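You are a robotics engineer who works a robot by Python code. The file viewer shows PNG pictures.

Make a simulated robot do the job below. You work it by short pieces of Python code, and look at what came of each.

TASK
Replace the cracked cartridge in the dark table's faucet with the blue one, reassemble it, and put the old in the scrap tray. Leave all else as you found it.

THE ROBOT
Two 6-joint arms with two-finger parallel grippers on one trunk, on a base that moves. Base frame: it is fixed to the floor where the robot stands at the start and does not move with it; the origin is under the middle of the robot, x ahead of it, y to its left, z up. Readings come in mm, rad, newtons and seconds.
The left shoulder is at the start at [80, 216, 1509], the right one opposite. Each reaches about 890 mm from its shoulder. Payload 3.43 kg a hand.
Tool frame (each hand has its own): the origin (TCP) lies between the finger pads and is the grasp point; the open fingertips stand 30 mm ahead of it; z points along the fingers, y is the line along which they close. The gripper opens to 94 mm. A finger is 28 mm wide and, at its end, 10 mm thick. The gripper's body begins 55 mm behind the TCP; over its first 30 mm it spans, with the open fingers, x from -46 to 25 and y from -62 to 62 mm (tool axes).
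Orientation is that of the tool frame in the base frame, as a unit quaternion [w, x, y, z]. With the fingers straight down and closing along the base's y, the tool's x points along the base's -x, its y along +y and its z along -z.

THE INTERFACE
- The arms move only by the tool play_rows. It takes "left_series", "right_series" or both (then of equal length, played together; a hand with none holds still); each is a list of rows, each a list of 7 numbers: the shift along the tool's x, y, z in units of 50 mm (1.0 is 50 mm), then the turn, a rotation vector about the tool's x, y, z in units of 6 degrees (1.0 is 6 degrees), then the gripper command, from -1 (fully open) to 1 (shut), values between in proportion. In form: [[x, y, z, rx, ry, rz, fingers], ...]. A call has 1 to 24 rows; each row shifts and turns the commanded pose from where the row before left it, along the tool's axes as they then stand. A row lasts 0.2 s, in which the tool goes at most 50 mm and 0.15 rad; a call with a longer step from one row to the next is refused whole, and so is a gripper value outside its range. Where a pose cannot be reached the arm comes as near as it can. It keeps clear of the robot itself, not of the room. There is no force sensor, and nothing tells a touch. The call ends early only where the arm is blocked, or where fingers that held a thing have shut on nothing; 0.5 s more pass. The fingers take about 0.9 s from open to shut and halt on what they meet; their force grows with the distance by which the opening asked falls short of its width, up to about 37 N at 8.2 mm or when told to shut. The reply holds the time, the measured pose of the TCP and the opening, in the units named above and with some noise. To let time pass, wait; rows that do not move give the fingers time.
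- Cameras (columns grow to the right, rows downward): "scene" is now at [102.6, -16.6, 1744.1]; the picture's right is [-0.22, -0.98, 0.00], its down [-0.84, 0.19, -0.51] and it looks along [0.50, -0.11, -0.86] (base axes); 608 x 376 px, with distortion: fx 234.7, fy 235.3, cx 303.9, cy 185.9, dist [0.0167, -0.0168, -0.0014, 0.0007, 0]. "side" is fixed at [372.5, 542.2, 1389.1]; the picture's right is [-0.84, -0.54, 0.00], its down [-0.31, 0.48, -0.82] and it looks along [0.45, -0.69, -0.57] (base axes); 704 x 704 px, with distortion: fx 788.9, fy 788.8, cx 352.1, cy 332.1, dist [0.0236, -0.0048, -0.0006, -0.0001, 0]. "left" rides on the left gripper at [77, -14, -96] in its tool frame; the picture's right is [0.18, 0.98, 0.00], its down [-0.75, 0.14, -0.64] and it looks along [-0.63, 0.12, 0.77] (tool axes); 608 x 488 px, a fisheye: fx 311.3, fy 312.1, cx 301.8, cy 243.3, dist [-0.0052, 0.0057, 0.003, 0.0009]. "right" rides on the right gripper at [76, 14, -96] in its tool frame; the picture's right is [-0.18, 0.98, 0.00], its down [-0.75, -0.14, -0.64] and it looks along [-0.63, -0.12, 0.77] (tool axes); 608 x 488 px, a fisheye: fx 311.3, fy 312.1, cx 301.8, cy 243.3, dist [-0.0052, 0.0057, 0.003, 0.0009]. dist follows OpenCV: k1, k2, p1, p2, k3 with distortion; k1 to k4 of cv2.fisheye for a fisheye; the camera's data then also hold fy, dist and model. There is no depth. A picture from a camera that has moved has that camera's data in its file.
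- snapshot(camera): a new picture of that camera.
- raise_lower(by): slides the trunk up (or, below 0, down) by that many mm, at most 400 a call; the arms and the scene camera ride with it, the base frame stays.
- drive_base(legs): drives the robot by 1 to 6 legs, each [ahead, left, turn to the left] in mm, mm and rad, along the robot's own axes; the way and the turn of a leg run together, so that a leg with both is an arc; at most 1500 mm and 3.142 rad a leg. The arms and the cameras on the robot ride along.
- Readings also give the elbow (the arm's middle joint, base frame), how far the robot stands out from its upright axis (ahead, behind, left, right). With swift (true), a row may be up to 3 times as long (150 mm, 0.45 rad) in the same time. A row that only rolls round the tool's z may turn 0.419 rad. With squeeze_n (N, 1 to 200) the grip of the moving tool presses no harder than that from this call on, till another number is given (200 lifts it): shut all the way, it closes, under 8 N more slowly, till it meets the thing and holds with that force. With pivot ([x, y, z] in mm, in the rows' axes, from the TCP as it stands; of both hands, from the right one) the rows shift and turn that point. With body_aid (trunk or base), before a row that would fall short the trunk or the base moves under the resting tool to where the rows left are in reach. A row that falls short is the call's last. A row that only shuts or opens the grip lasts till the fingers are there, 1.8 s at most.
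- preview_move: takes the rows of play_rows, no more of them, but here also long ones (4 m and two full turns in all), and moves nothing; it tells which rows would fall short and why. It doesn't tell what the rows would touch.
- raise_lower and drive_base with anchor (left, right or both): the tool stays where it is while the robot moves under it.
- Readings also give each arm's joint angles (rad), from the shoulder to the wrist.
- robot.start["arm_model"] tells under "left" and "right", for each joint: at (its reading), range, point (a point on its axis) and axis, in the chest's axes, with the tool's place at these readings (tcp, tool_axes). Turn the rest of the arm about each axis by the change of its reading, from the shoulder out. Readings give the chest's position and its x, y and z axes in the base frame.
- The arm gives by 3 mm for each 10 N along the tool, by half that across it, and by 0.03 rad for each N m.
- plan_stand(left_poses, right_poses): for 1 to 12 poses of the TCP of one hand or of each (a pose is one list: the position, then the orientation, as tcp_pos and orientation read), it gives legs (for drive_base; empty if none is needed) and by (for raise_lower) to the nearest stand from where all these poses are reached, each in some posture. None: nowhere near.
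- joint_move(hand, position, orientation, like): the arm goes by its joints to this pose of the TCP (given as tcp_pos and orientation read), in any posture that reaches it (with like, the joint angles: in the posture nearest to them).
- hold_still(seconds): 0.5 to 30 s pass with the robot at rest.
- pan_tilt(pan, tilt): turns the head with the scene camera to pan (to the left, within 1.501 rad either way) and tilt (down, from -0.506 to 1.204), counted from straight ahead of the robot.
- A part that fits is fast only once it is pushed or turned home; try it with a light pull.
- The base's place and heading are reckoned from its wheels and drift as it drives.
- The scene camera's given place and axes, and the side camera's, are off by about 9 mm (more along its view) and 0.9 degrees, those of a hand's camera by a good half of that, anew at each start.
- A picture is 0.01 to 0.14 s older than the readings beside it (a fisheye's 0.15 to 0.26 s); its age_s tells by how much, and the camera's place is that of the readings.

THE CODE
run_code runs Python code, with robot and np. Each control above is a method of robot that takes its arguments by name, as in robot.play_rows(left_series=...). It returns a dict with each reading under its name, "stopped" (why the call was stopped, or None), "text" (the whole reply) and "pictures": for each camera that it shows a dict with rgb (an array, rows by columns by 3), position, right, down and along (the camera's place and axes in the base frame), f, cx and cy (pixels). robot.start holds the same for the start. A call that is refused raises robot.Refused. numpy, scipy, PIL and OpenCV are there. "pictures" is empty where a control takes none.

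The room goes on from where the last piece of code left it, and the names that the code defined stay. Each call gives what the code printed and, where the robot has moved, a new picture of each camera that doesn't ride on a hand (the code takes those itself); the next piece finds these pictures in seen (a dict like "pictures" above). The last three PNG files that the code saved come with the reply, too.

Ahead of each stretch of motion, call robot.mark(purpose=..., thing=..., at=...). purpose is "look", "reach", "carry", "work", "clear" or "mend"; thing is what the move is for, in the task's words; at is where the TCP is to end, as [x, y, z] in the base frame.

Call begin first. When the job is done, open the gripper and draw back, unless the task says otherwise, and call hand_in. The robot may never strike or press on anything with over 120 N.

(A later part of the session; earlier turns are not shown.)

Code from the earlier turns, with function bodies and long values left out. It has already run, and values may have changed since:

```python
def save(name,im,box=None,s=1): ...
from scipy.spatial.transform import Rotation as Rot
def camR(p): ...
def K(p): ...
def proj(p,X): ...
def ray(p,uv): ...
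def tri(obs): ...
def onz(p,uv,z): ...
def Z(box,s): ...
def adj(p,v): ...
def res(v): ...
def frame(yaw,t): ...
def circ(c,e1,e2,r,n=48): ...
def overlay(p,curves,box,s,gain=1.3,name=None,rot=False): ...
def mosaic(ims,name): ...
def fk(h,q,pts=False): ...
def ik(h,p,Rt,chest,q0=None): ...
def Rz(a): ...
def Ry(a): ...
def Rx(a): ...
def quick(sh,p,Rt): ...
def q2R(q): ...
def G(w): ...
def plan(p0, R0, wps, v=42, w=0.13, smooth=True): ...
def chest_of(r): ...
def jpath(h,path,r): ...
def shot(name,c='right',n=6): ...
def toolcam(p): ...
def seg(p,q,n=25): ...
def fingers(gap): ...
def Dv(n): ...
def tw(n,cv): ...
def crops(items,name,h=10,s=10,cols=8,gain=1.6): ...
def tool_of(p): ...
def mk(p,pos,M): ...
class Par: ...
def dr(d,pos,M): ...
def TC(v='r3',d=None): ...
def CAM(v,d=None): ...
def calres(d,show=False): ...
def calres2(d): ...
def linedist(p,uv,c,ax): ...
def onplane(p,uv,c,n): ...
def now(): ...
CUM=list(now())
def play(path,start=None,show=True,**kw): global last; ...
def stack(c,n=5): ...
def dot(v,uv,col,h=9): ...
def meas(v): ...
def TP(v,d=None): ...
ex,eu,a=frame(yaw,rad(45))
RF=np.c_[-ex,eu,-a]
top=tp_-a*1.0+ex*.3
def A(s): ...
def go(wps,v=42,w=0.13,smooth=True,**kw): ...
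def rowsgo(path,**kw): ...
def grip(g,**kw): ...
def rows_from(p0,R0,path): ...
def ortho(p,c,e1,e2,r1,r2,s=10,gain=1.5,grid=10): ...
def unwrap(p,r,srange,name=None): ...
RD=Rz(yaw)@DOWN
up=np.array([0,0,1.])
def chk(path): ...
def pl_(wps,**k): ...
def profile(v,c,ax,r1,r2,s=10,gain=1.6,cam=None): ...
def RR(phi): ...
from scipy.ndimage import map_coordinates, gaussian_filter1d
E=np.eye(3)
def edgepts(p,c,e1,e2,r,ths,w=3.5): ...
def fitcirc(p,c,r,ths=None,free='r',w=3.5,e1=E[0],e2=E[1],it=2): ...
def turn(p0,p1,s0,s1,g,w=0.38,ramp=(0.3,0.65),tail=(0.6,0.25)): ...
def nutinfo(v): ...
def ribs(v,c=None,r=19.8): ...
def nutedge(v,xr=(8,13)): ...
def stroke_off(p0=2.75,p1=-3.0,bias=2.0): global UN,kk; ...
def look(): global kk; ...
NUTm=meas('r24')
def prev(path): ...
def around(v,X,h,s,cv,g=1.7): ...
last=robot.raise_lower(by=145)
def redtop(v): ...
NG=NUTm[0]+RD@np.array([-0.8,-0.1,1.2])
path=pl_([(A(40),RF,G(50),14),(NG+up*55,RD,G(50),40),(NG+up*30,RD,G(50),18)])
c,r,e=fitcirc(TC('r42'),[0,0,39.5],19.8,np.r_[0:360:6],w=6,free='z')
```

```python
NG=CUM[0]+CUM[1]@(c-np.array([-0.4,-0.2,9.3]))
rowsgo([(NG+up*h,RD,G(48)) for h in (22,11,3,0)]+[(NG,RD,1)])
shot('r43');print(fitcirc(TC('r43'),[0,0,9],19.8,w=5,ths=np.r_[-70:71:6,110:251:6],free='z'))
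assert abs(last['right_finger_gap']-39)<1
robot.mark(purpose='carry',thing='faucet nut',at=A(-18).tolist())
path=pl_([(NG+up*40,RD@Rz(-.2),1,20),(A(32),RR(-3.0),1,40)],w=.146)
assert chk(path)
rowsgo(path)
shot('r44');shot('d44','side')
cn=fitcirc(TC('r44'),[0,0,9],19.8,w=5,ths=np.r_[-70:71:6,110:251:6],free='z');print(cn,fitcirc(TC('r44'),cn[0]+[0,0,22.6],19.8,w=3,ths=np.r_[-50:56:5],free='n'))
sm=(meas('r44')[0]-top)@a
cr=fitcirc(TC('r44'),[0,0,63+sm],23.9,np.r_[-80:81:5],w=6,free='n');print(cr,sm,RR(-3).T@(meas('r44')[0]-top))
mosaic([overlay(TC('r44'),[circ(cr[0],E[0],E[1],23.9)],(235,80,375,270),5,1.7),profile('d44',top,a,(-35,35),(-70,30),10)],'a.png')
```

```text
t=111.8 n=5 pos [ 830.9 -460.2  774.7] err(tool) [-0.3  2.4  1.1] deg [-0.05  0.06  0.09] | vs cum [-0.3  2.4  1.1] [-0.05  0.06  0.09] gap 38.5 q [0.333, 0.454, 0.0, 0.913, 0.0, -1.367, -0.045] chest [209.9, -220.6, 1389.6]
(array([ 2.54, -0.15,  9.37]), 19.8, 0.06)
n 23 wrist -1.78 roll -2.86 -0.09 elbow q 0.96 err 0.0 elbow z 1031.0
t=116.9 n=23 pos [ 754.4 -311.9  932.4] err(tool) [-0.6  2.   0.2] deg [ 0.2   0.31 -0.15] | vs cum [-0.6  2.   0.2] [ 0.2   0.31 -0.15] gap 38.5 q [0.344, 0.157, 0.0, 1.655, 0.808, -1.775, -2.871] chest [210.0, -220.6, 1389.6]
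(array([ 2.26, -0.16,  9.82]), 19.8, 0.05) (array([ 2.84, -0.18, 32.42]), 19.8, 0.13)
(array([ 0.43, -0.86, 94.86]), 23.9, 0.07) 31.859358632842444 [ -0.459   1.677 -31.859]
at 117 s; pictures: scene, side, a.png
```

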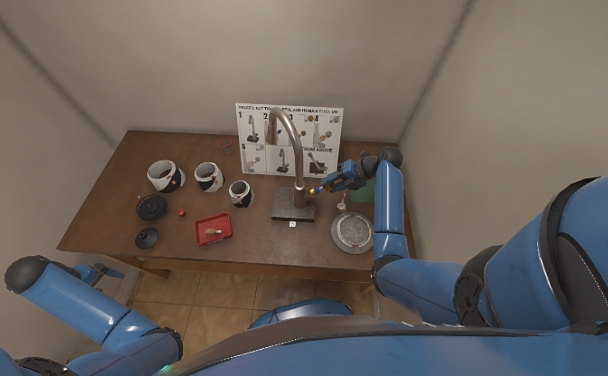

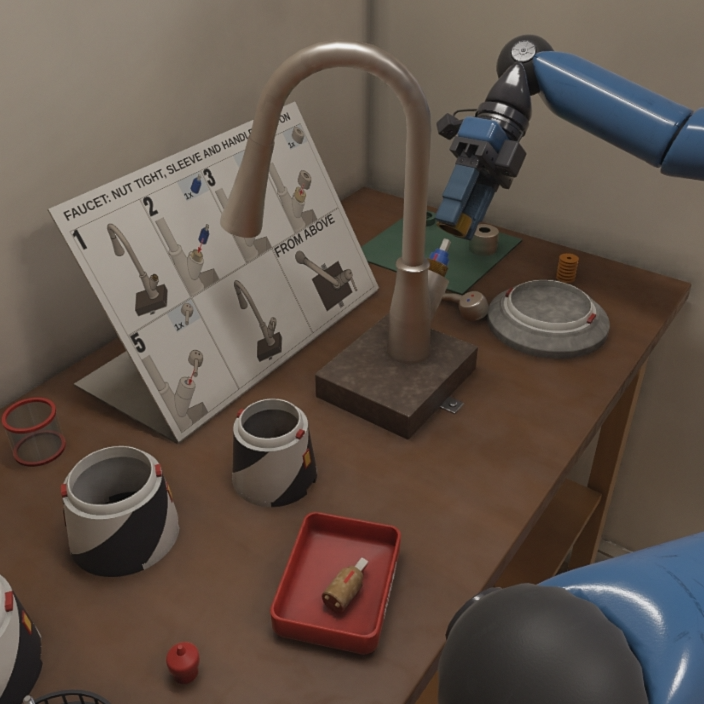

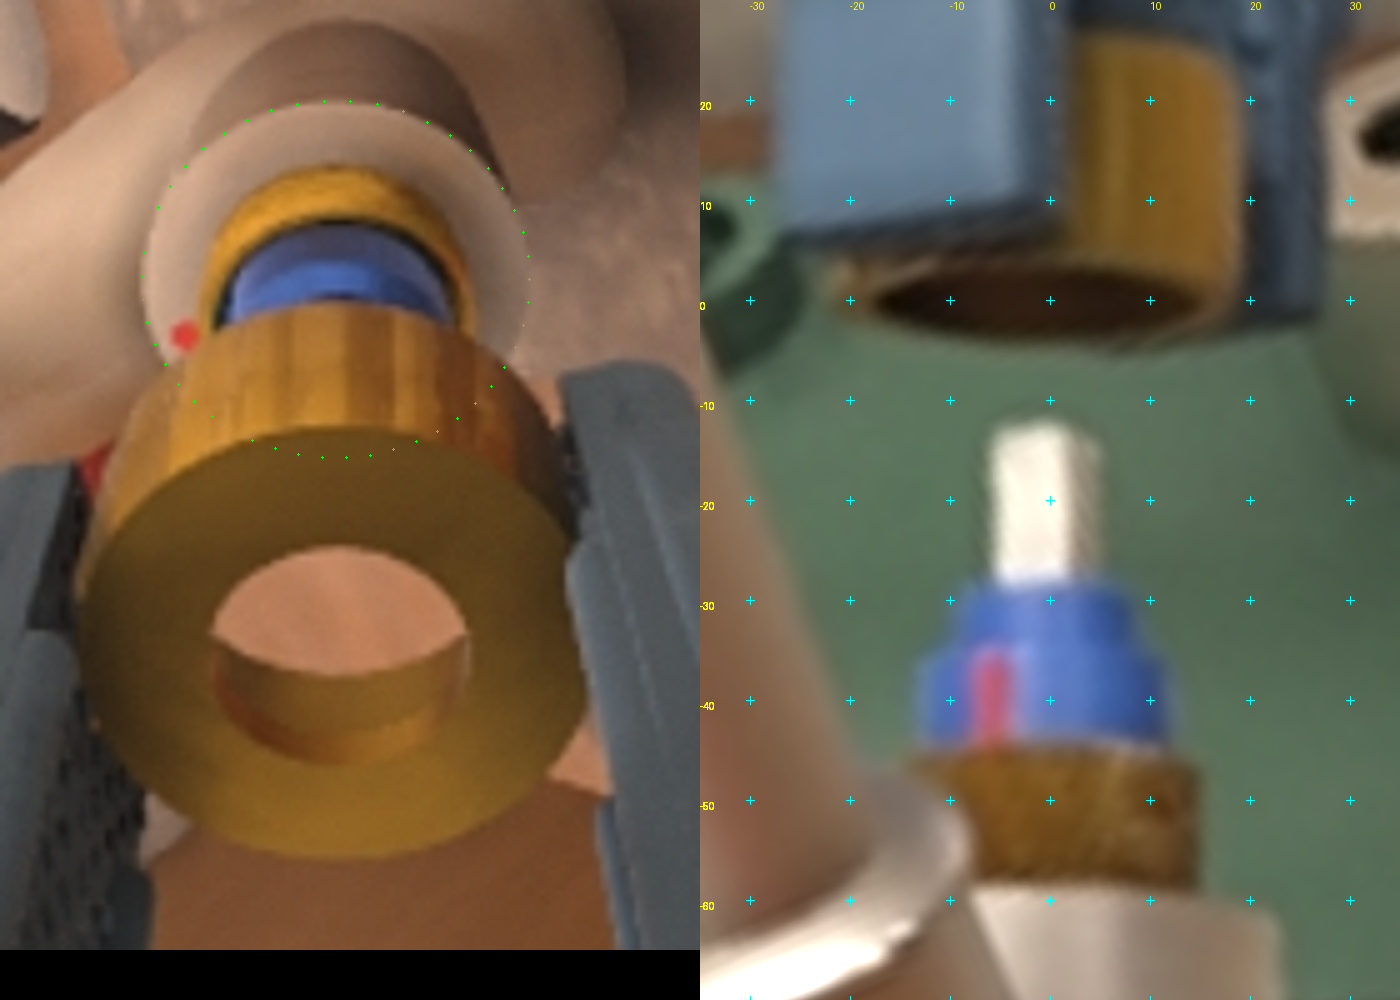

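```python
eN=np.array([2.7,0,0])
def AN(s,phi): return A(s)-RR(phi)@eN
CUM[0]=AN(32,-3.0)-RR(-3.0)@np.array([-1.5,-0.6,0])
rowsgo([(AN(s,-3.0),RR(-3.0),1) for s in (26,16,5,-4,-9)])
shot('r45');shot('d45','side')
sm=(meas('r45')[0]-top)@a
cr=fitcirc(TC('r45'),[2,0,63+sm],23.9,np.r_[-70:71:5],w=6,free='n');print(cr,sm,RR(-3).T@(meas('r45')[0]-top))
mosaic([overlay(TC('r45'),[circ(cr[0],E[0],E[1],23.9)],(235,80,375,270),5,1.7),profile('d45',top,a,(-35,35),(-70,20),10)],'a.png')
```

```text
t=118.2 n=5 pos [ 755.6 -281.6  903.6] err(tool) [1.7 1.  1.1] deg [ 0.19  0.34 -0.11] | vs cum [1.7 1.  1.1] [ 0.19  0.34 -0.11] gap 38.5 q [0.269, 0.148, 0.0, 1.574, 0.792, -1.662, -2.882] chest [210.0, -220.5, 1389.6]
(array([ 1.54,  0.04, 52.41]), 23.9, 0.11) -10.588796801900736 [-1.283  0.854 10.589]
at 118 s; pictures: scene, side, a.png
```

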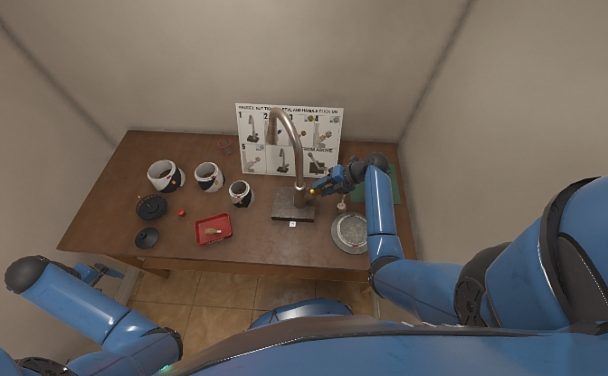

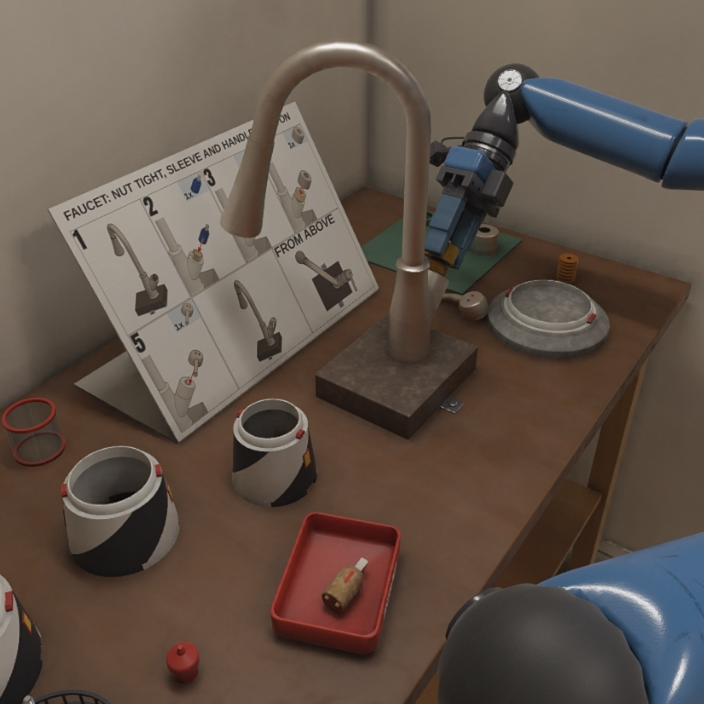

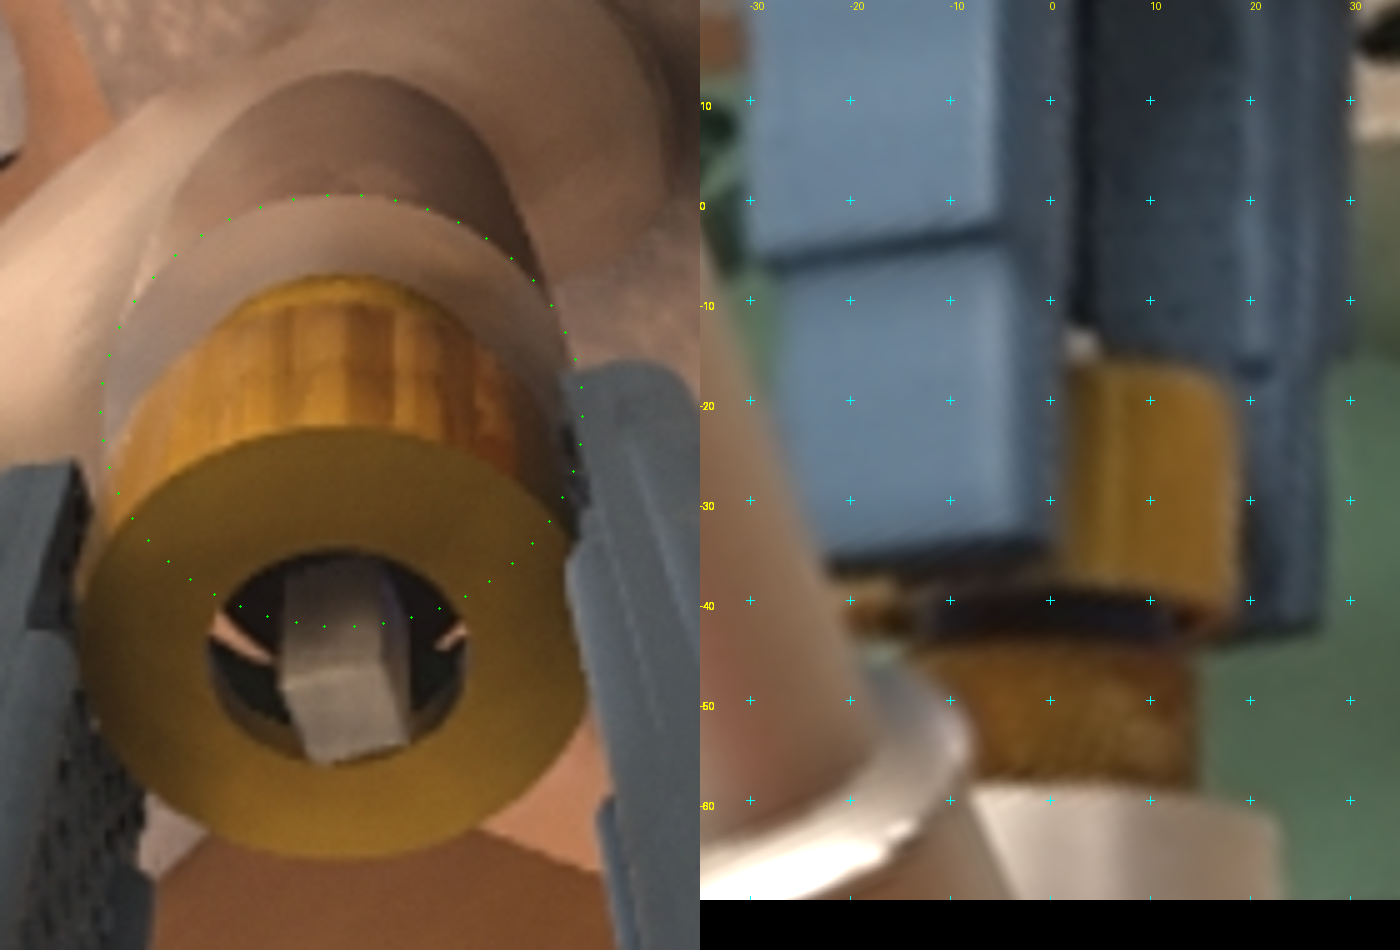

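```python
print(nutedge('d45'))
CUM[0]=CUM[0]-RR(-3.0)@np.array([-0.8,0,0])
rowsgo([(AN(s,-3.0),RR(-3.0),1) for s in (-11.5,-14,-16,-18,-19.5)])
shot('d46','side');shot('r46');ne=nutedge('d46');print(ne)
mosaic([overlay(TC('r46'),[],(235,80,375,270),5,1.7),profile('d46',top,a,(-35,35),(-70,20),10)],'b.png')
kk=47
if ne[0]<-23.5:
    robot.mark(purpose='work',thing='faucet nut',at=A(-23).tolist())
    path=[(p-R__@eN,R__,g) for p,R__,g in turn(-3.0,2.75,-19.5,-20.8,1,w=.33)]
    rowsgo(path);UN=5.75
    look();print(nutedge('d47',(-19,-15)),nutedge('d15',(-19,-15)))
```

```text
(-16.5, -39.3)
t=119.4 n=5 pos [ 754.9 -276.2  896.9] err(tool) [ 0.8  2.  -0.9] deg [ 0.04  0.38 -0.13] | vs cum [ 0.8  2.  -0.9] [ 0.04  0.38 -0.13] gap 38.5 q [0.253, 0.143, 0.0, 1.564, 0.787, -1.639, -2.882] chest [211.6, -220.7, 1390.3]
(-24.6, -47.2)
t=123.8 n=20 pos [ 754.3 -275.9  894.8] err(tool) [-1.1  1.7 -0.5] deg [-0.09  0.19  0.18] | vs cum [-1.1  1.7 -0.5] [-0.09  0.19  0.18] gap 38.5 q [0.255, 0.147, 0.0, 1.553, 0.787, -1.637, 2.868] chest [211.1, -220.4, 1390.3]
turns 0.9151409227783982 (-12.5, -43.65)
r47 nut [-2.22 -2.39  9.3 ] 0.38 rim [-0.39 -0.06 39.5 ] 0.28 rim z if coaxial 44.75
(-27.35, -46.6) (-30.45, -46.4)
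at 124 s; pictures: scene, side, b.png, a.png
```

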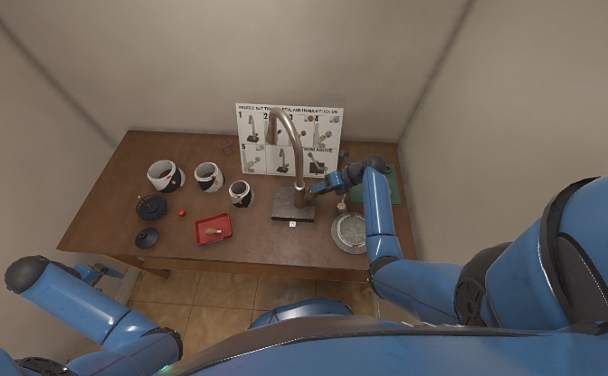

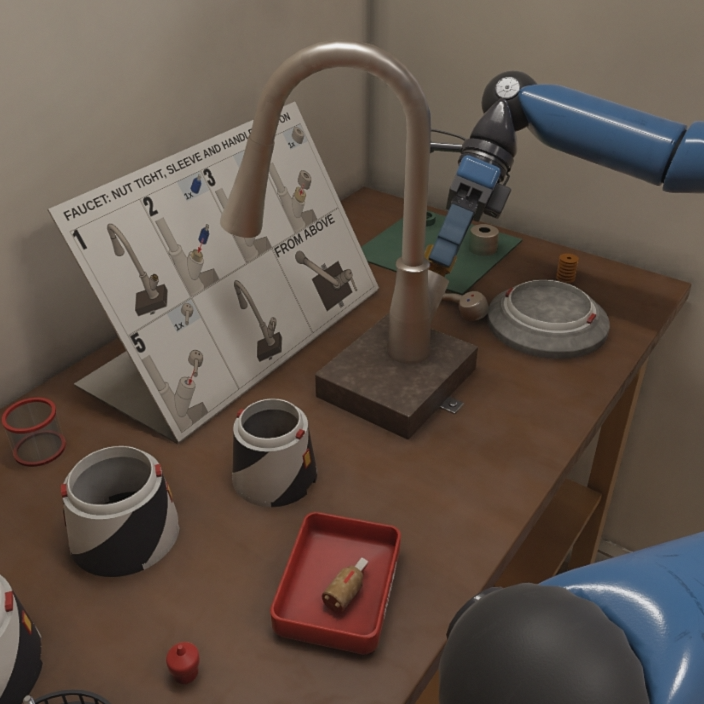

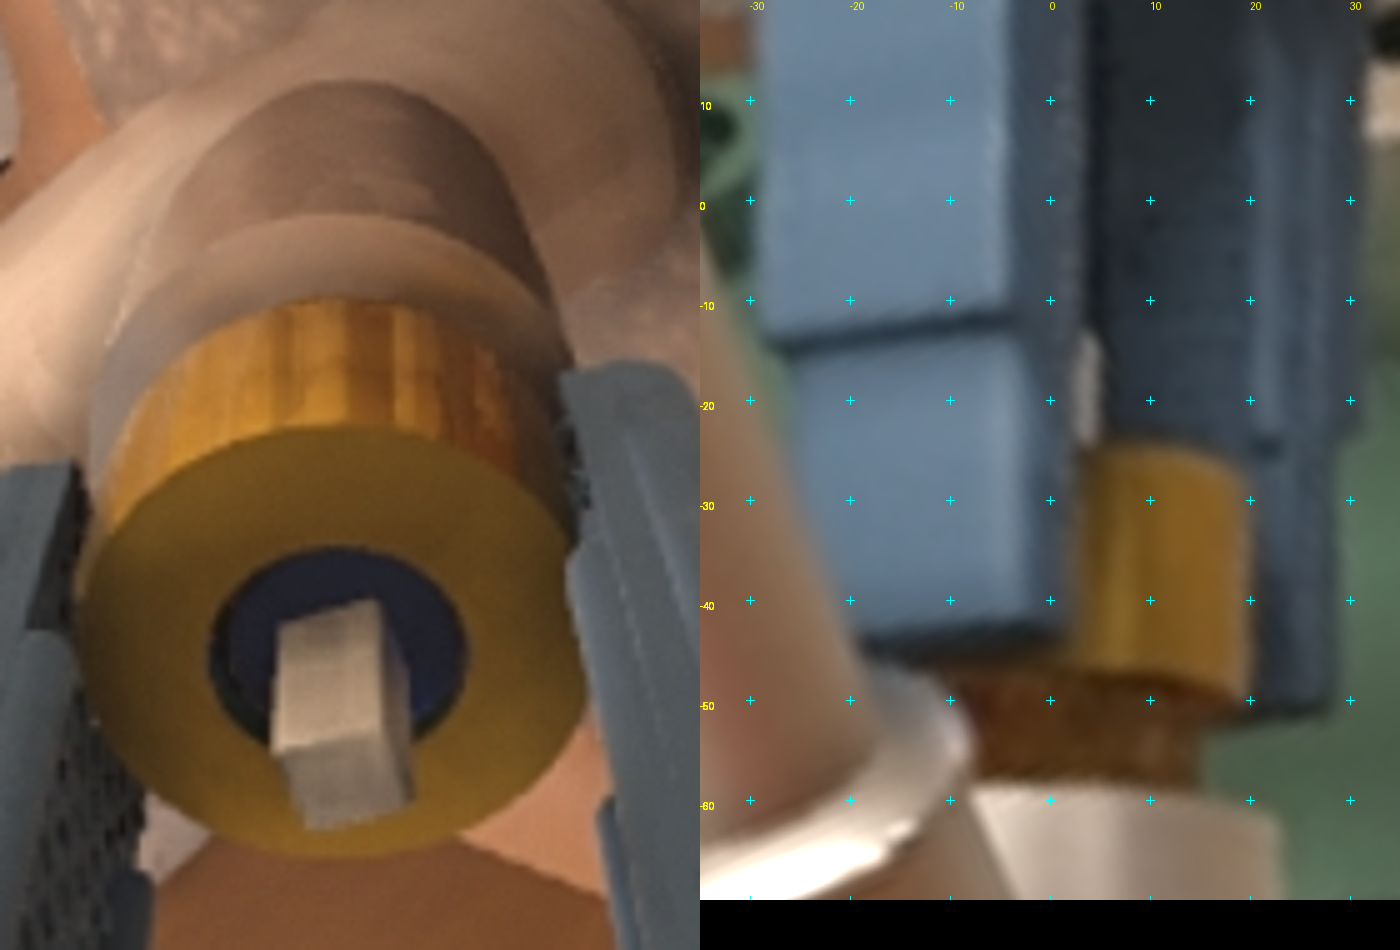

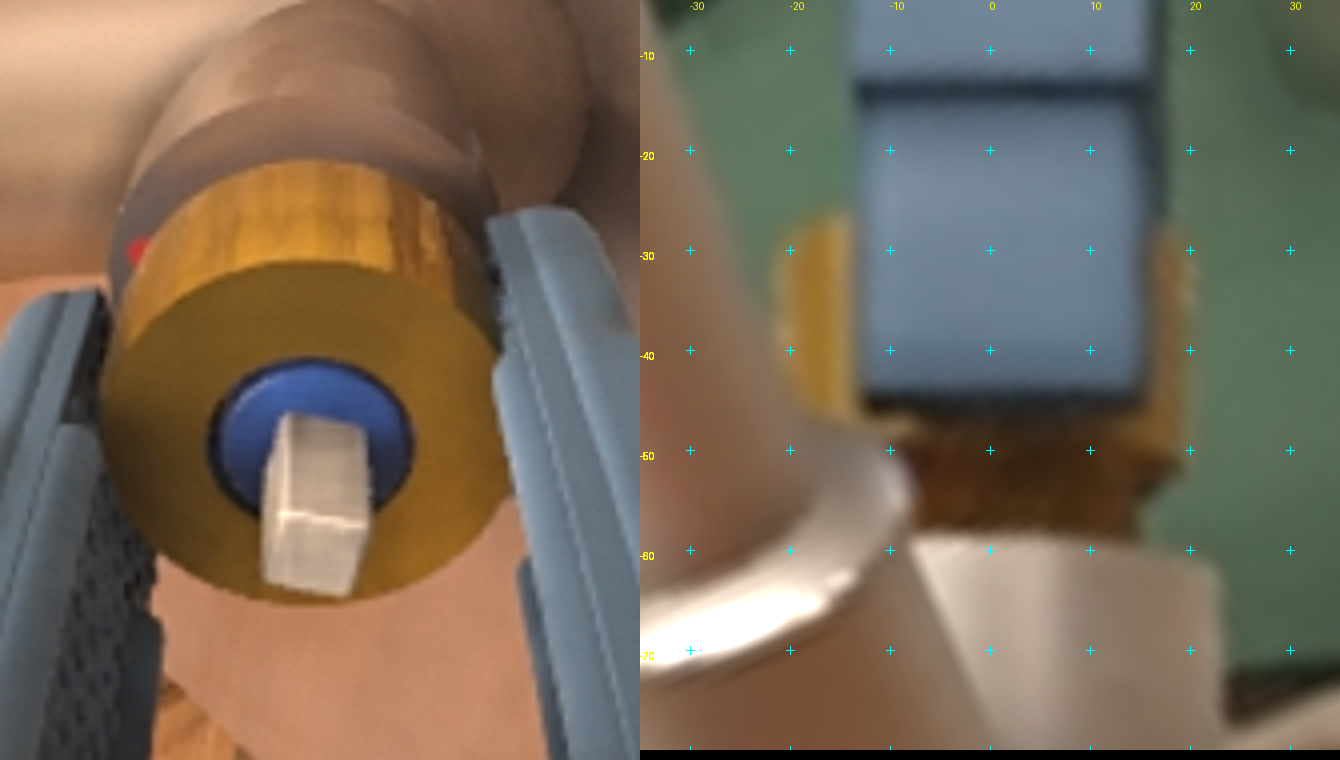

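```python
def regrip(s,p0=-3.0,pc=2.75):
    global kk
    rowsgo([(CUM[0].copy(),CUM[1].copy(),G(48))]+turn(pc,p0,(CUM[0]-top)@a,s,G(48),w=.41,ramp=(.5,),tail=(.5,))+[(A(s),RR(p0),1)])
    assert abs(last['right_finger_gap']-39)<1 and not last['stopped']
    shot(f'r{kk}');shot(f'd{kk}','side');print(kk,nutedge(f'd{kk}'));nutinfo(f'r{kk}');kk+=1
regrip(-21)
rowsgo(turn(-3.0,2.75,-21,-22.6,1));UN+=5.75
look();print(nutedge(f'd{kk-1}',(-19,-15)))
```

```text
Traceback (most recent call last):
  File "code55", line 7, in <module>
    regrip(-21)
    ~~~~~~^^^^^
  File "code55", line 4, in regrip
    rowsgo([(CUM[0].copy(),CUM[1].copy(),G(48))]+turn(pc,p0,(CUM[0]-top)@a,s,G(48),w=.41,ramp=(.5,),tail=(.5,))+[(A(s),RR(p0),1)])
    ~~~~~~^^^^^^^^^^^^^^^^^^^^^^^^^^^^^^^^^^^^^^^^^^^^^^^^^^^^^^^^^^^^^^^^^^^^^^^^^^^^^^^^^^^^^^^^^^^^^^^^^^^^^^^^^^^^^^^^^^^^^^^^
  File "code23", line 8, in rowsgo
    def rowsgo(path,**kw): return play(path,start=(CUM[0].copy(),CUM[1].copy()),**kw)
                                  ~~~~^^^^^^^^^^^^^^^^^^^^^^^^^^^^^^^^^^^^^^^^^^^^^^^
  File "code20", line 10, in play
    last=robot.play_rows(right_series=ch.tolist(),**kw)
Refused: row 2 steps farther than a row can; nothing moved
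at 124 s; pictures: scene, side
```

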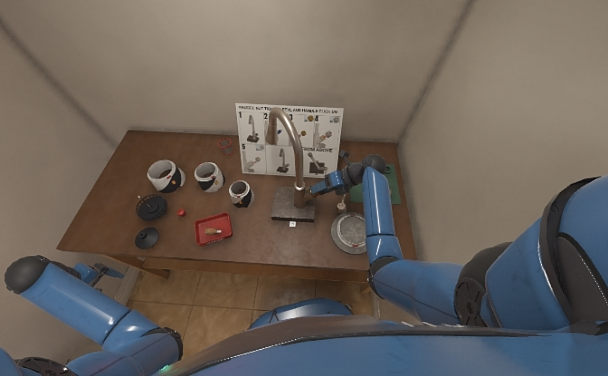

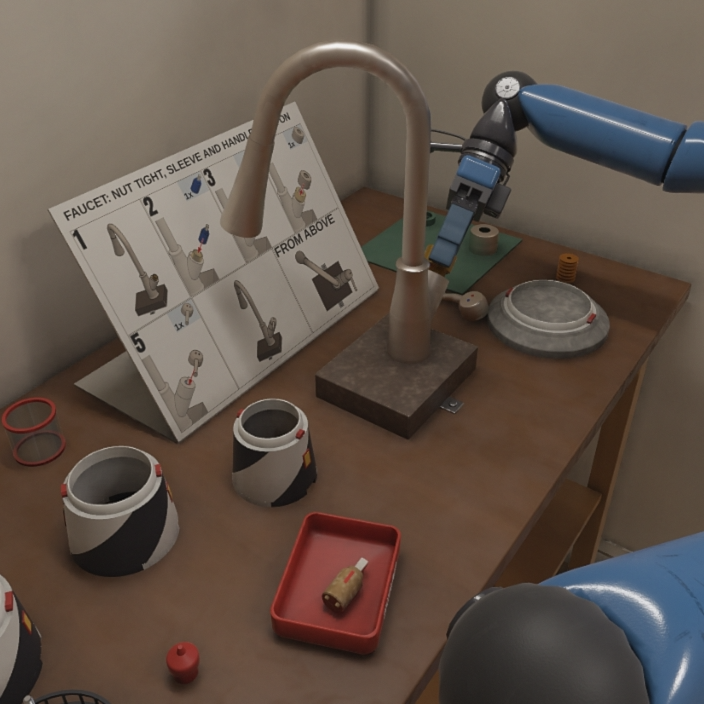

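```python
def regrip(s,p0=-3.0,pc=2.75):
    global kk
    s0=(CUM[0]-top)@a;off=CUM[0]-A(s0);tr=turn(pc,p0,s0,s,G(48),w=.41,ramp=(.5,),tail=(.5,))
    tr=[(p+off*(1-(i+1)/len(tr)),R__,g) for i,(p,R__,g) in enumerate(tr)]
    rowsgo([(CUM[0].copy(),CUM[1].copy(),G(48))]+tr)
    shot(f'r{kk}');shot(f'd{kk}','side');c,r,e=fitcirc(TC(f'r{kk}'),[0,0,8],19.8,w=8,ths=np.r_[-80:81:6,100:261:6],free='z',it=3);print(kk,nutedge(f'd{kk}'),c,e);kk+=1
    assert e<.15 and np.linalg.norm(c[:2])<3 and 6<c[2]<11
    CUM[0]=CUM[0]-CUM[1]@np.array([c[0]+.4,c[1]+.2,0])*.7
    rowsgo([(A(s),RR(p0),G(44)),(A(s),RR(p0),1)])
    assert abs(last['right_finger_gap']-39)<1 and not last['stopped']
regrip(-21)
rowsgo(turn(-3.0,2.75,-21,-22.6,1));UN+=5.75
look();print(nutedge(f'd{kk-1}',(-19,-15)))
```

```text
t=128.3 n=17 pos [ 757.2 -272.9  895.1] err(tool) [0.  0.6 1.3] deg [-0.19  0.12 -0.3 ] | vs cum [0.  0.6 1.3] [-0.19  0.12 -0.3 ] gap 48.0 q [0.248, 0.155, 0.0, 1.545, 0.784, -1.634, -2.885] chest [209.2, -220.5, 1389.9]
48 (-25.9, -48.65) [-1.01  0.09  7.76] 0.1
t=130.2 n=2 pos [ 758.  -273.5  896. ] err(tool) [0.8 0.3 0.3] deg [-0.31  0.12 -0.21] | vs cum [0.8 0.3 0.3] [-0.31  0.12 -0.21] gap 38.8 q [0.248, 0.152, 0.0, 1.548, 0.782, -1.635, -2.885] chest [209.9, -220.4, 1390.8]
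t=134.1 n=18 pos [ 757.8 -272.3  894.5] err(tool) [0.3 0.8 0.6] deg [-0.18  0.12  0.04] | vs cum [0.3 0.8 0.6] [-0.18  0.12  0.04] gap 38.8 q [0.246, 0.152, 0.0, 1.545, 0.784, -1.628, 2.868] chest [209.6, -219.9, 1390.8]
turns 1.8302818455567964 (-16.05, -47.35)
r49 nut [-0.36 -0.16  7.88] 0.06 rim [-0.05  0.   39.5 ] 0.06 rim z if coaxial 40.4
(-28.9, -45.9)
at 134 s; pictures: scene, side, a.png
```

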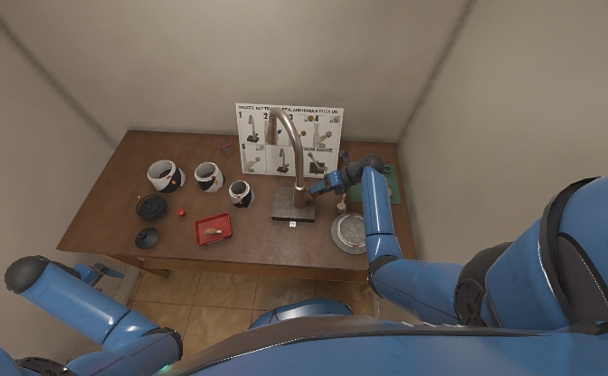

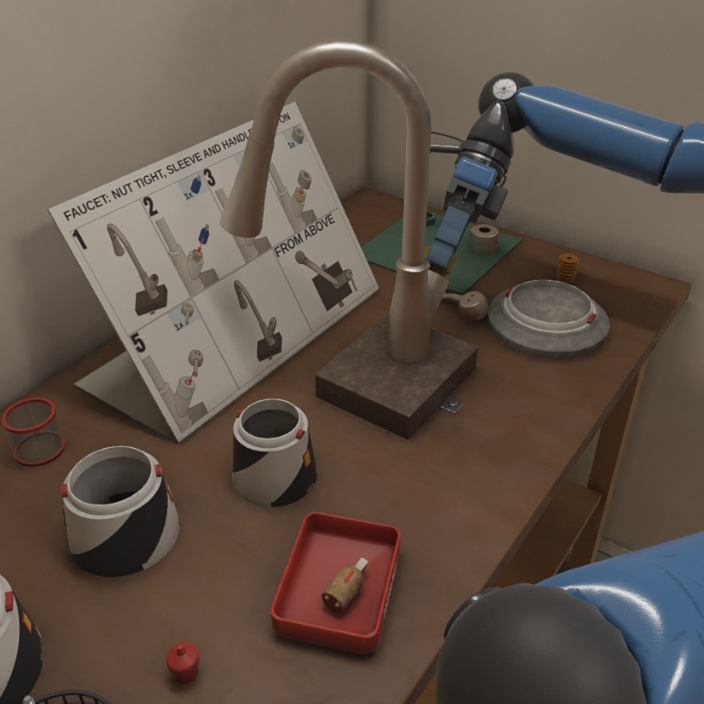

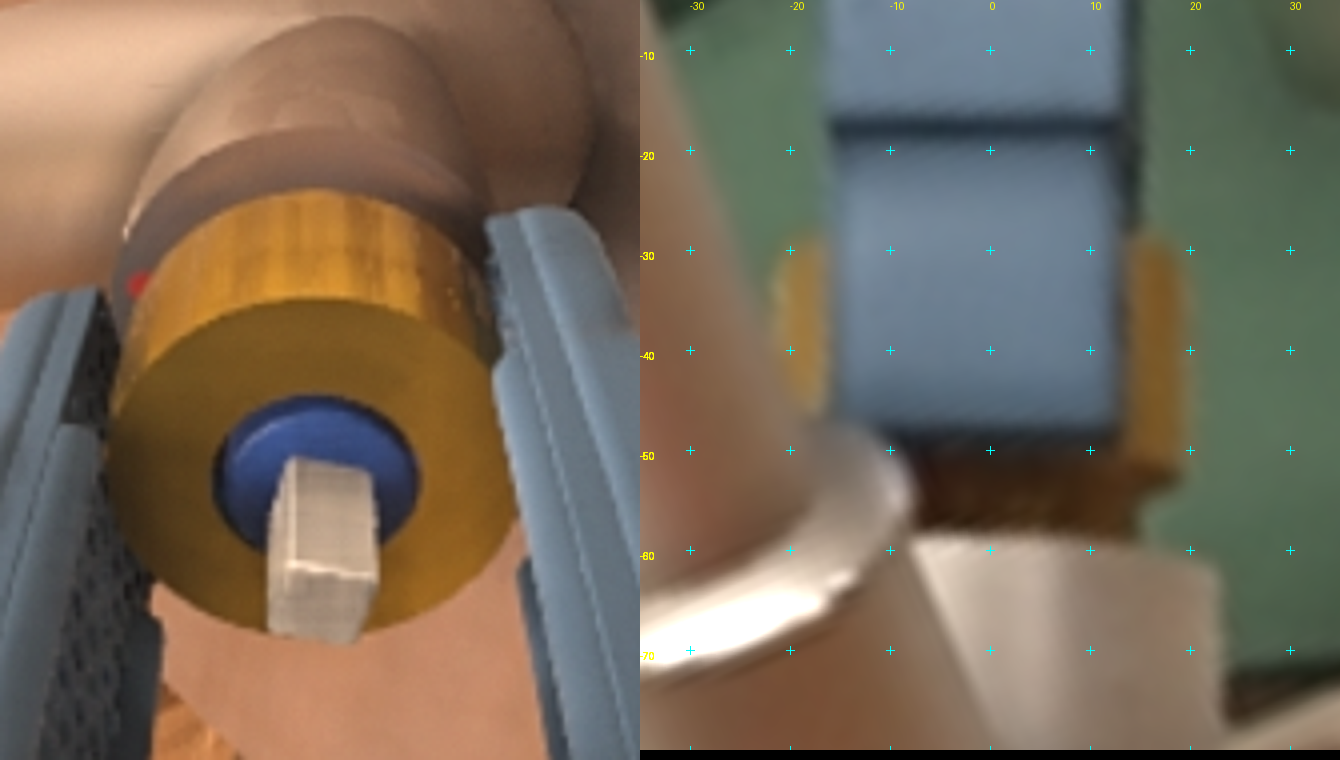

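```python
regrip(-22.4)
shot('r50g')
rowsgo(turn(-3.0,2.75,-22.4,-23.9,1,tail=(.8,.6,.4,.2)));UN+=5.75
look();print(nutedge(f'd{kk-1}',(-19,-15)))
save('c.png',np.vstack([ribs(v,nutinfo(v)[0]) for v in ['r50g',f'r{kk-1}']]),None,1.5)
```

```text
t=138.3 n=17 pos [ 757.3 -272.4  895.4] err(tool) [0.  0.1 0.1] deg [-0.38 -0.03 -0.09] | vs cum [0.  0.1 0.1] [-0.38 -0.03 -0.09] gap 47.7 q [0.244, 0.157, 0.0, 1.543, 0.78, -1.635, -2.882] chest [210.5, -220.4, 1390.9]
50 (-27.35, -50.05) [-0.1   0.88  8.84] 0.08
t=139.5 n=2 pos [ 758.  -274.6  894.8] err(tool) [ 1.1  1.8 -1. ] deg [-0.02 -0.07 -0.09] | vs cum [ 1.1  1.8 -1. ] [-0.02 -0.07 -0.09] gap 38.7 q [0.25, 0.155, 0.0, 1.539, 0.789, -1.634, -2.889] chest [210.8, -220.4, 1391.0]
t=143.7 n=19 pos [ 757.7 -272.9  893.7] err(tool) [-0.2  1.7 -0.6] deg [-0.09  0.09  0.2 ] | vs cum [-0.2  1.7 -0.6] [-0.09  0.09  0.2 ] gap 38.7 q [0.246, 0.155, 0.0, 1.538, 0.785, -1.627, 2.869] chest [210.5, -221.0, 1391.6]
turns 2.7454227683351946 (-15.95, -47.4)
r51 nut [-0.65 -0.16  9.21] 0.05 rim [-0.41  0.09 39.5 ] 0.05 rim z if coaxial 40.19
(-30.35, -45.7)
r50g nut [-0.77 -0.2   9.37] 0.08 rim [ 0.14  0.12 39.5 ] 0.06 rim z if coaxial 42.14
r51 nut [-0.65 -0.16  9.21] 0.05 rim [-0.41  0.09 39.5 ] 0.05 rim z if coaxial 40.19
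at 144 s; pictures: scene, side, a.png, c.png
```

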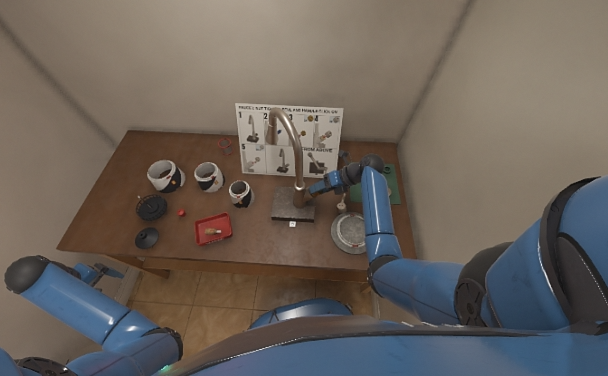

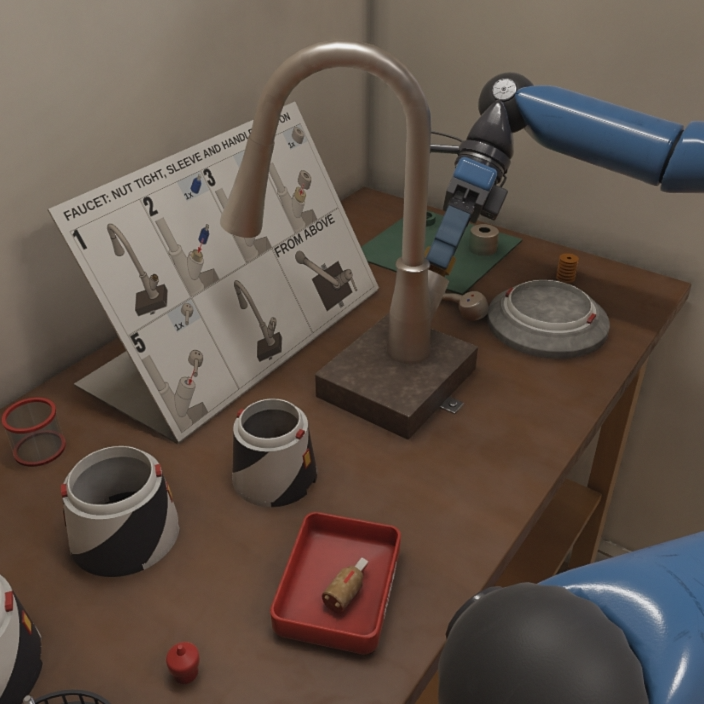

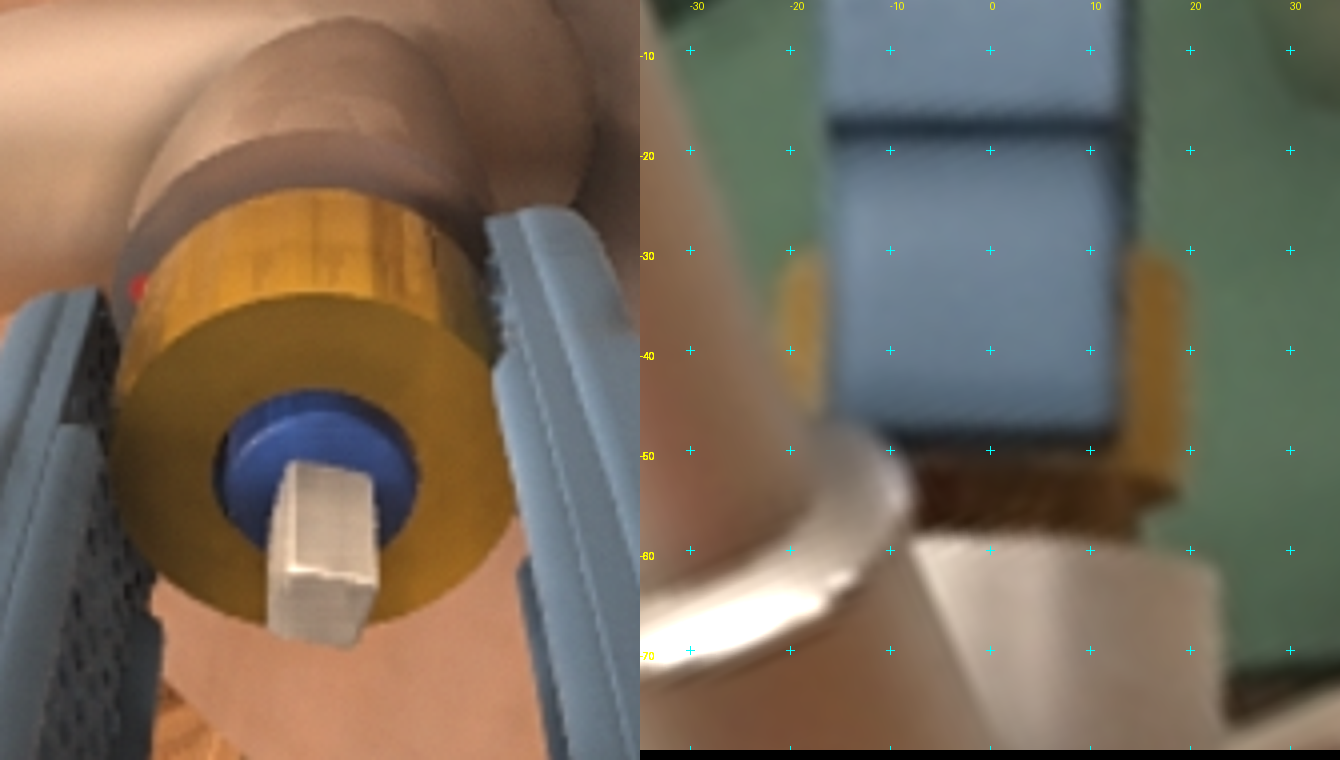

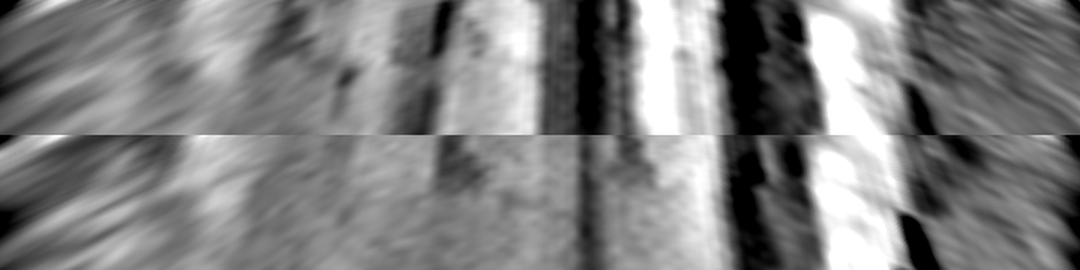

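```python
regrip(-24.6,p0=-2.0)
shot('rT0');c0=nutinfo('rT0')[0]
def lag(v): return np.degrees(Rot.from_matrix(CUM[1].T@meas(v)[1]).as_rotvec()[2])
print('lag',lag('rT0'))
phi=-2.0;TV=['rT0']
for dphi in (0.8,0.5,0.4,0.3):
    rowsgo(turn(phi,phi+dphi,-24.8,-24.8,1,w=.16,ramp=(.6,),tail=(.5,)));phi+=dphi;UN+=dphi
    v=f'rT{len(TV)}';shot(v);TV.append(v);print('lag',lag(v),'turns',UN/2/np.pi)
    if lag(v)<-1.0 or last['stopped']: break
save('c.png',np.vstack([ribs(v,c0) for v in TV]),None,1.5)
look()
```

```text
t=147.1 n=14 pos [ 755.9 -271.2  893.2] err(tool) [0.1 1.6 0.2] deg [ 0.06  0.17 -0.15] | vs cum [0.1 1.6 0.2] [ 0.06  0.17 -0.15] gap 47.8 q [0.243, 0.154, 0.0, 1.536, 0.784, -1.623, -1.888] chest [209.8, -220.7, 1390.0]
52 (-28.8, -51.55) [-0.02 -1.12  6.51] 0.07
t=148.2 n=2 pos [ 756.5 -271.   893. ] err(tool) [0.3 1.1 0.5] deg [ 0.13  0.2  -0.12] | vs cum [0.3 1.1 0.5] [ 0.13  0.2  -0.12] gap 38.8 q [0.243, 0.154, 0.0, 1.534, 0.784, -1.621, -1.888] chest [210.2, -220.8, 1390.1]
rT0 nut [-0.33 -0.15  6.14] 0.08 rim [-1.38 -0.36 39.5 ] 0.04 rim z if coaxial 36.55
lag -0.12183003351295457
t=149.9 n=6 pos [ 757.4 -270.3  892.2] err(tool) [ 0.8 -0.3  1.4] deg [-0.03  0.12 -0.14] | vs cum [ 0.8 -0.3  1.4] [-0.03  0.12 -0.14] gap 38.8 q [0.243, 0.155, 0.0, 1.532, 0.784, -1.621, -1.089] chest [209.6, -220.8, 1390.0]
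lag -0.1715594580657766 turns 2.872746722808711
t=151.3 n=5 pos [ 757.  -271.1  893.8] err(tool) [ 0.4  0.  -0.3] deg [ 0.03  0.   -0.03] | vs cum [ 0.4  0.  -0.3] [ 0.03  0.   -0.03] gap 38.8 q [0.243, 0.155, 0.0, 1.531, 0.785, -1.621, -0.586] chest [209.6, -220.2, 1390.1]
lag 0.015912956041678042 turns 2.9523241943546585
t=152.4 n=4 pos [ 757.3 -269.1  892.9] err(tool) [-0.   0.6  1.8] deg [ 0.01 -0.09 -0.3 ] | vs cum [-0.   0.6  1.8] [ 0.01 -0.09 -0.3 ] gap 38.8 q [0.243, 0.155, 0.0, 1.532, 0.785, -1.621, -0.192] chest [209.9, -220.4, 1390.1]
lag -0.2550494522400772 turns 3.0159861715914165
t=153.3 n=3 pos [ 757.6 -270.6  893.9] err(tool) [-0.2  0.2  0. ] deg [ 0.04  0.04 -1.23] | vs cum [-0.2  0.2  0. ] [ 0.04  0.04 -1.23] gap 38.9 q [0.241, 0.157, 0.0, 1.532, 0.784, -1.623, 0.093] chest [210.3, -221.0, 1390.0]
lag -1.2017447128277639 turns 3.063732654518985
turns 3.063732654518985 (-29.25, -51.9)
r53 nut [-0.32 -0.29  6.82] 0.06 rim [-1.13 -0.75 39.5 ] 0.22 rim z if coaxial 37.21
at 153 s; pictures: scene, side, c.png, a.png
```

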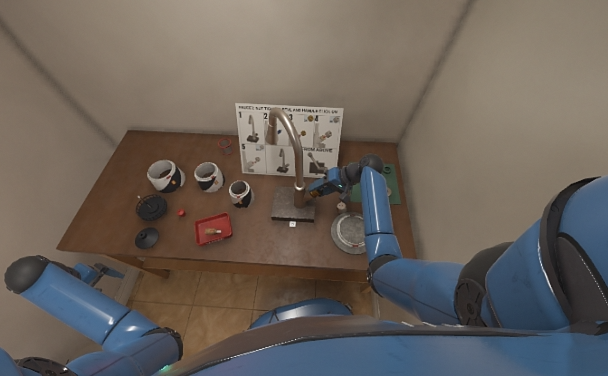

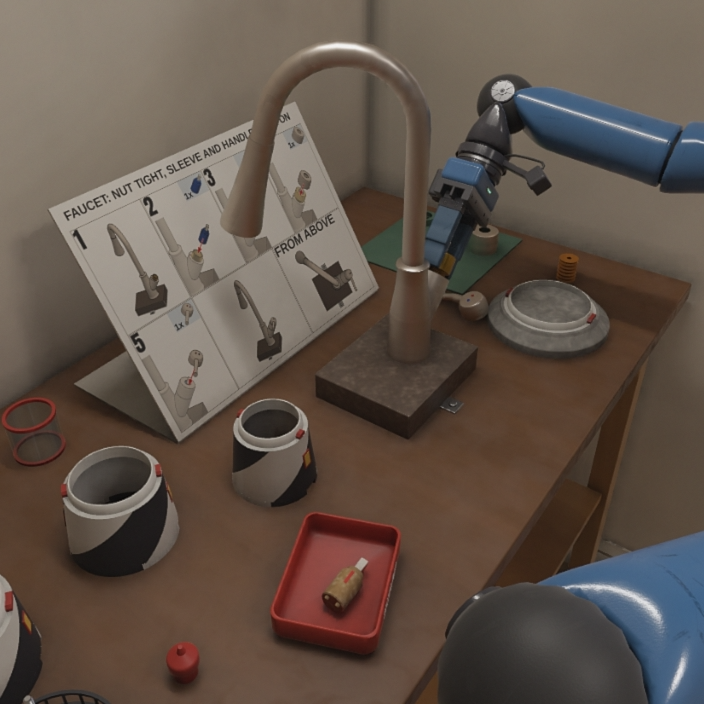

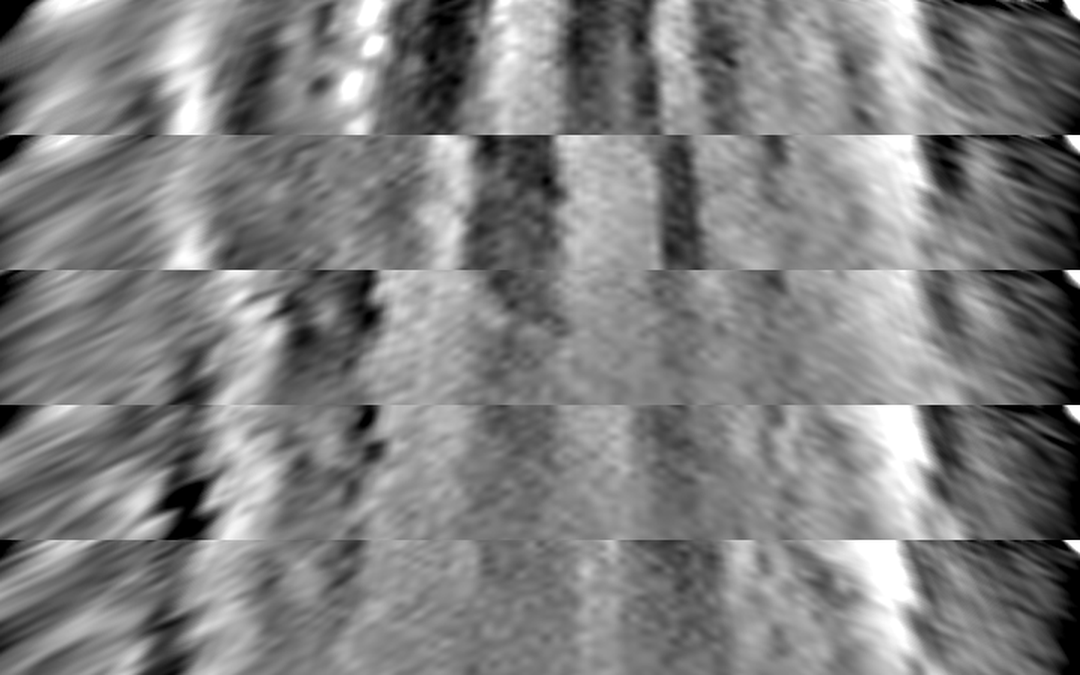

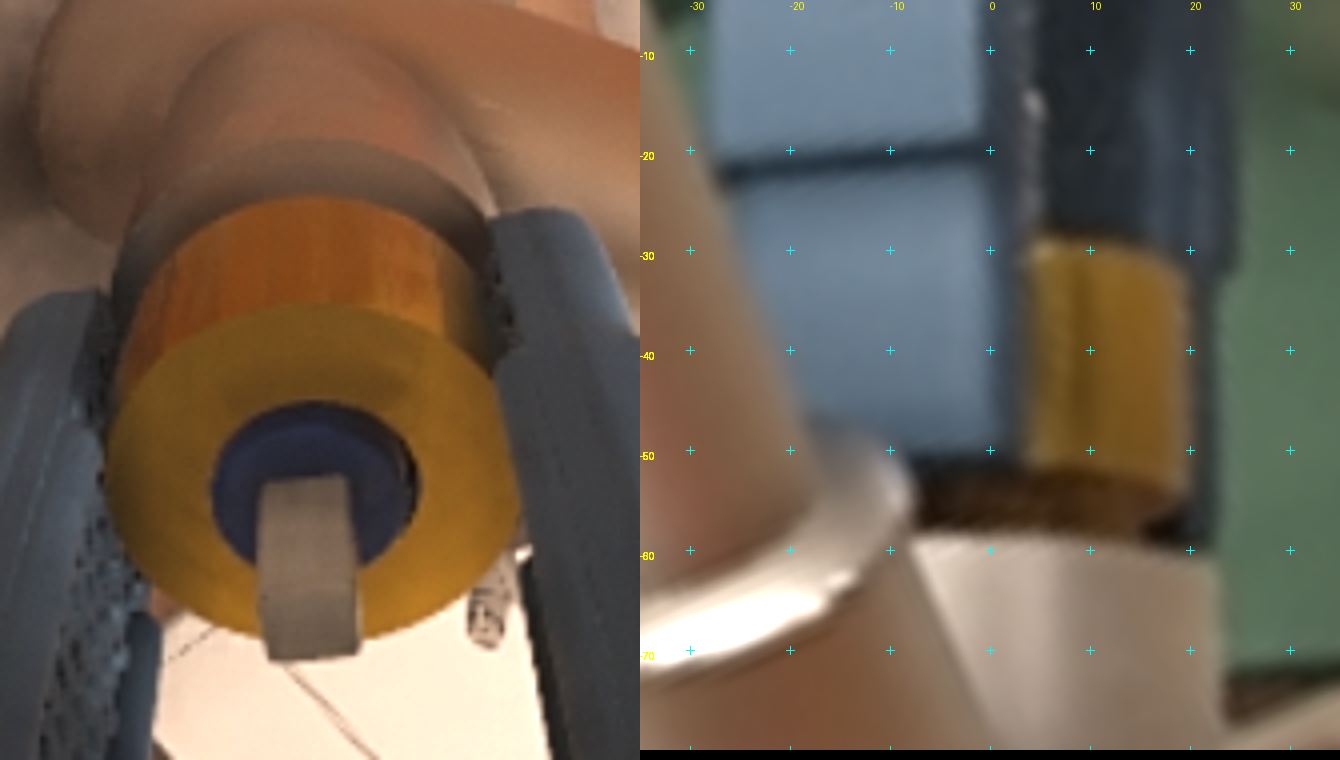

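```python
rowsgo([(A(-25),RR(p),1) for p in (.06,.14,.22,.26)])
shot('rT5');print('lag',lag('rT5'))
look()
save('c.png',np.vstack([ribs(v,c0) for v in ['rT3','rT4','rT5']]),None,1.5)
mosaic([profile(v,top,a,(-25,25),(-70,0),10) for v in('d12','d53','d54')],'b.png')
```

```text
t=154.6 n=4 pos [ 757.  -269.7  893.5] err(tool) [0.5 0.4 0.7] deg [-0.   -0.12 -0.56] | vs cum [0.5 0.4 0.7] [-0.   -0.12 -0.56] gap 39.7 q [0.241, 0.157, 0.0, 1.531, 0.782, -1.621, 0.365] chest [209.8, -220.8, 1390.1]
lag -0.49955416079587595
turns 3.063732654518985 (-29.6, -51.95)
r54 nut [-0.09 -0.25  6.67] 0.05 rim [-1.09 -0.19 39.5 ] 0.1 rim z if coaxial 36.67
at 155 s; pictures: scene, side, a.png, c.png, b.png
```

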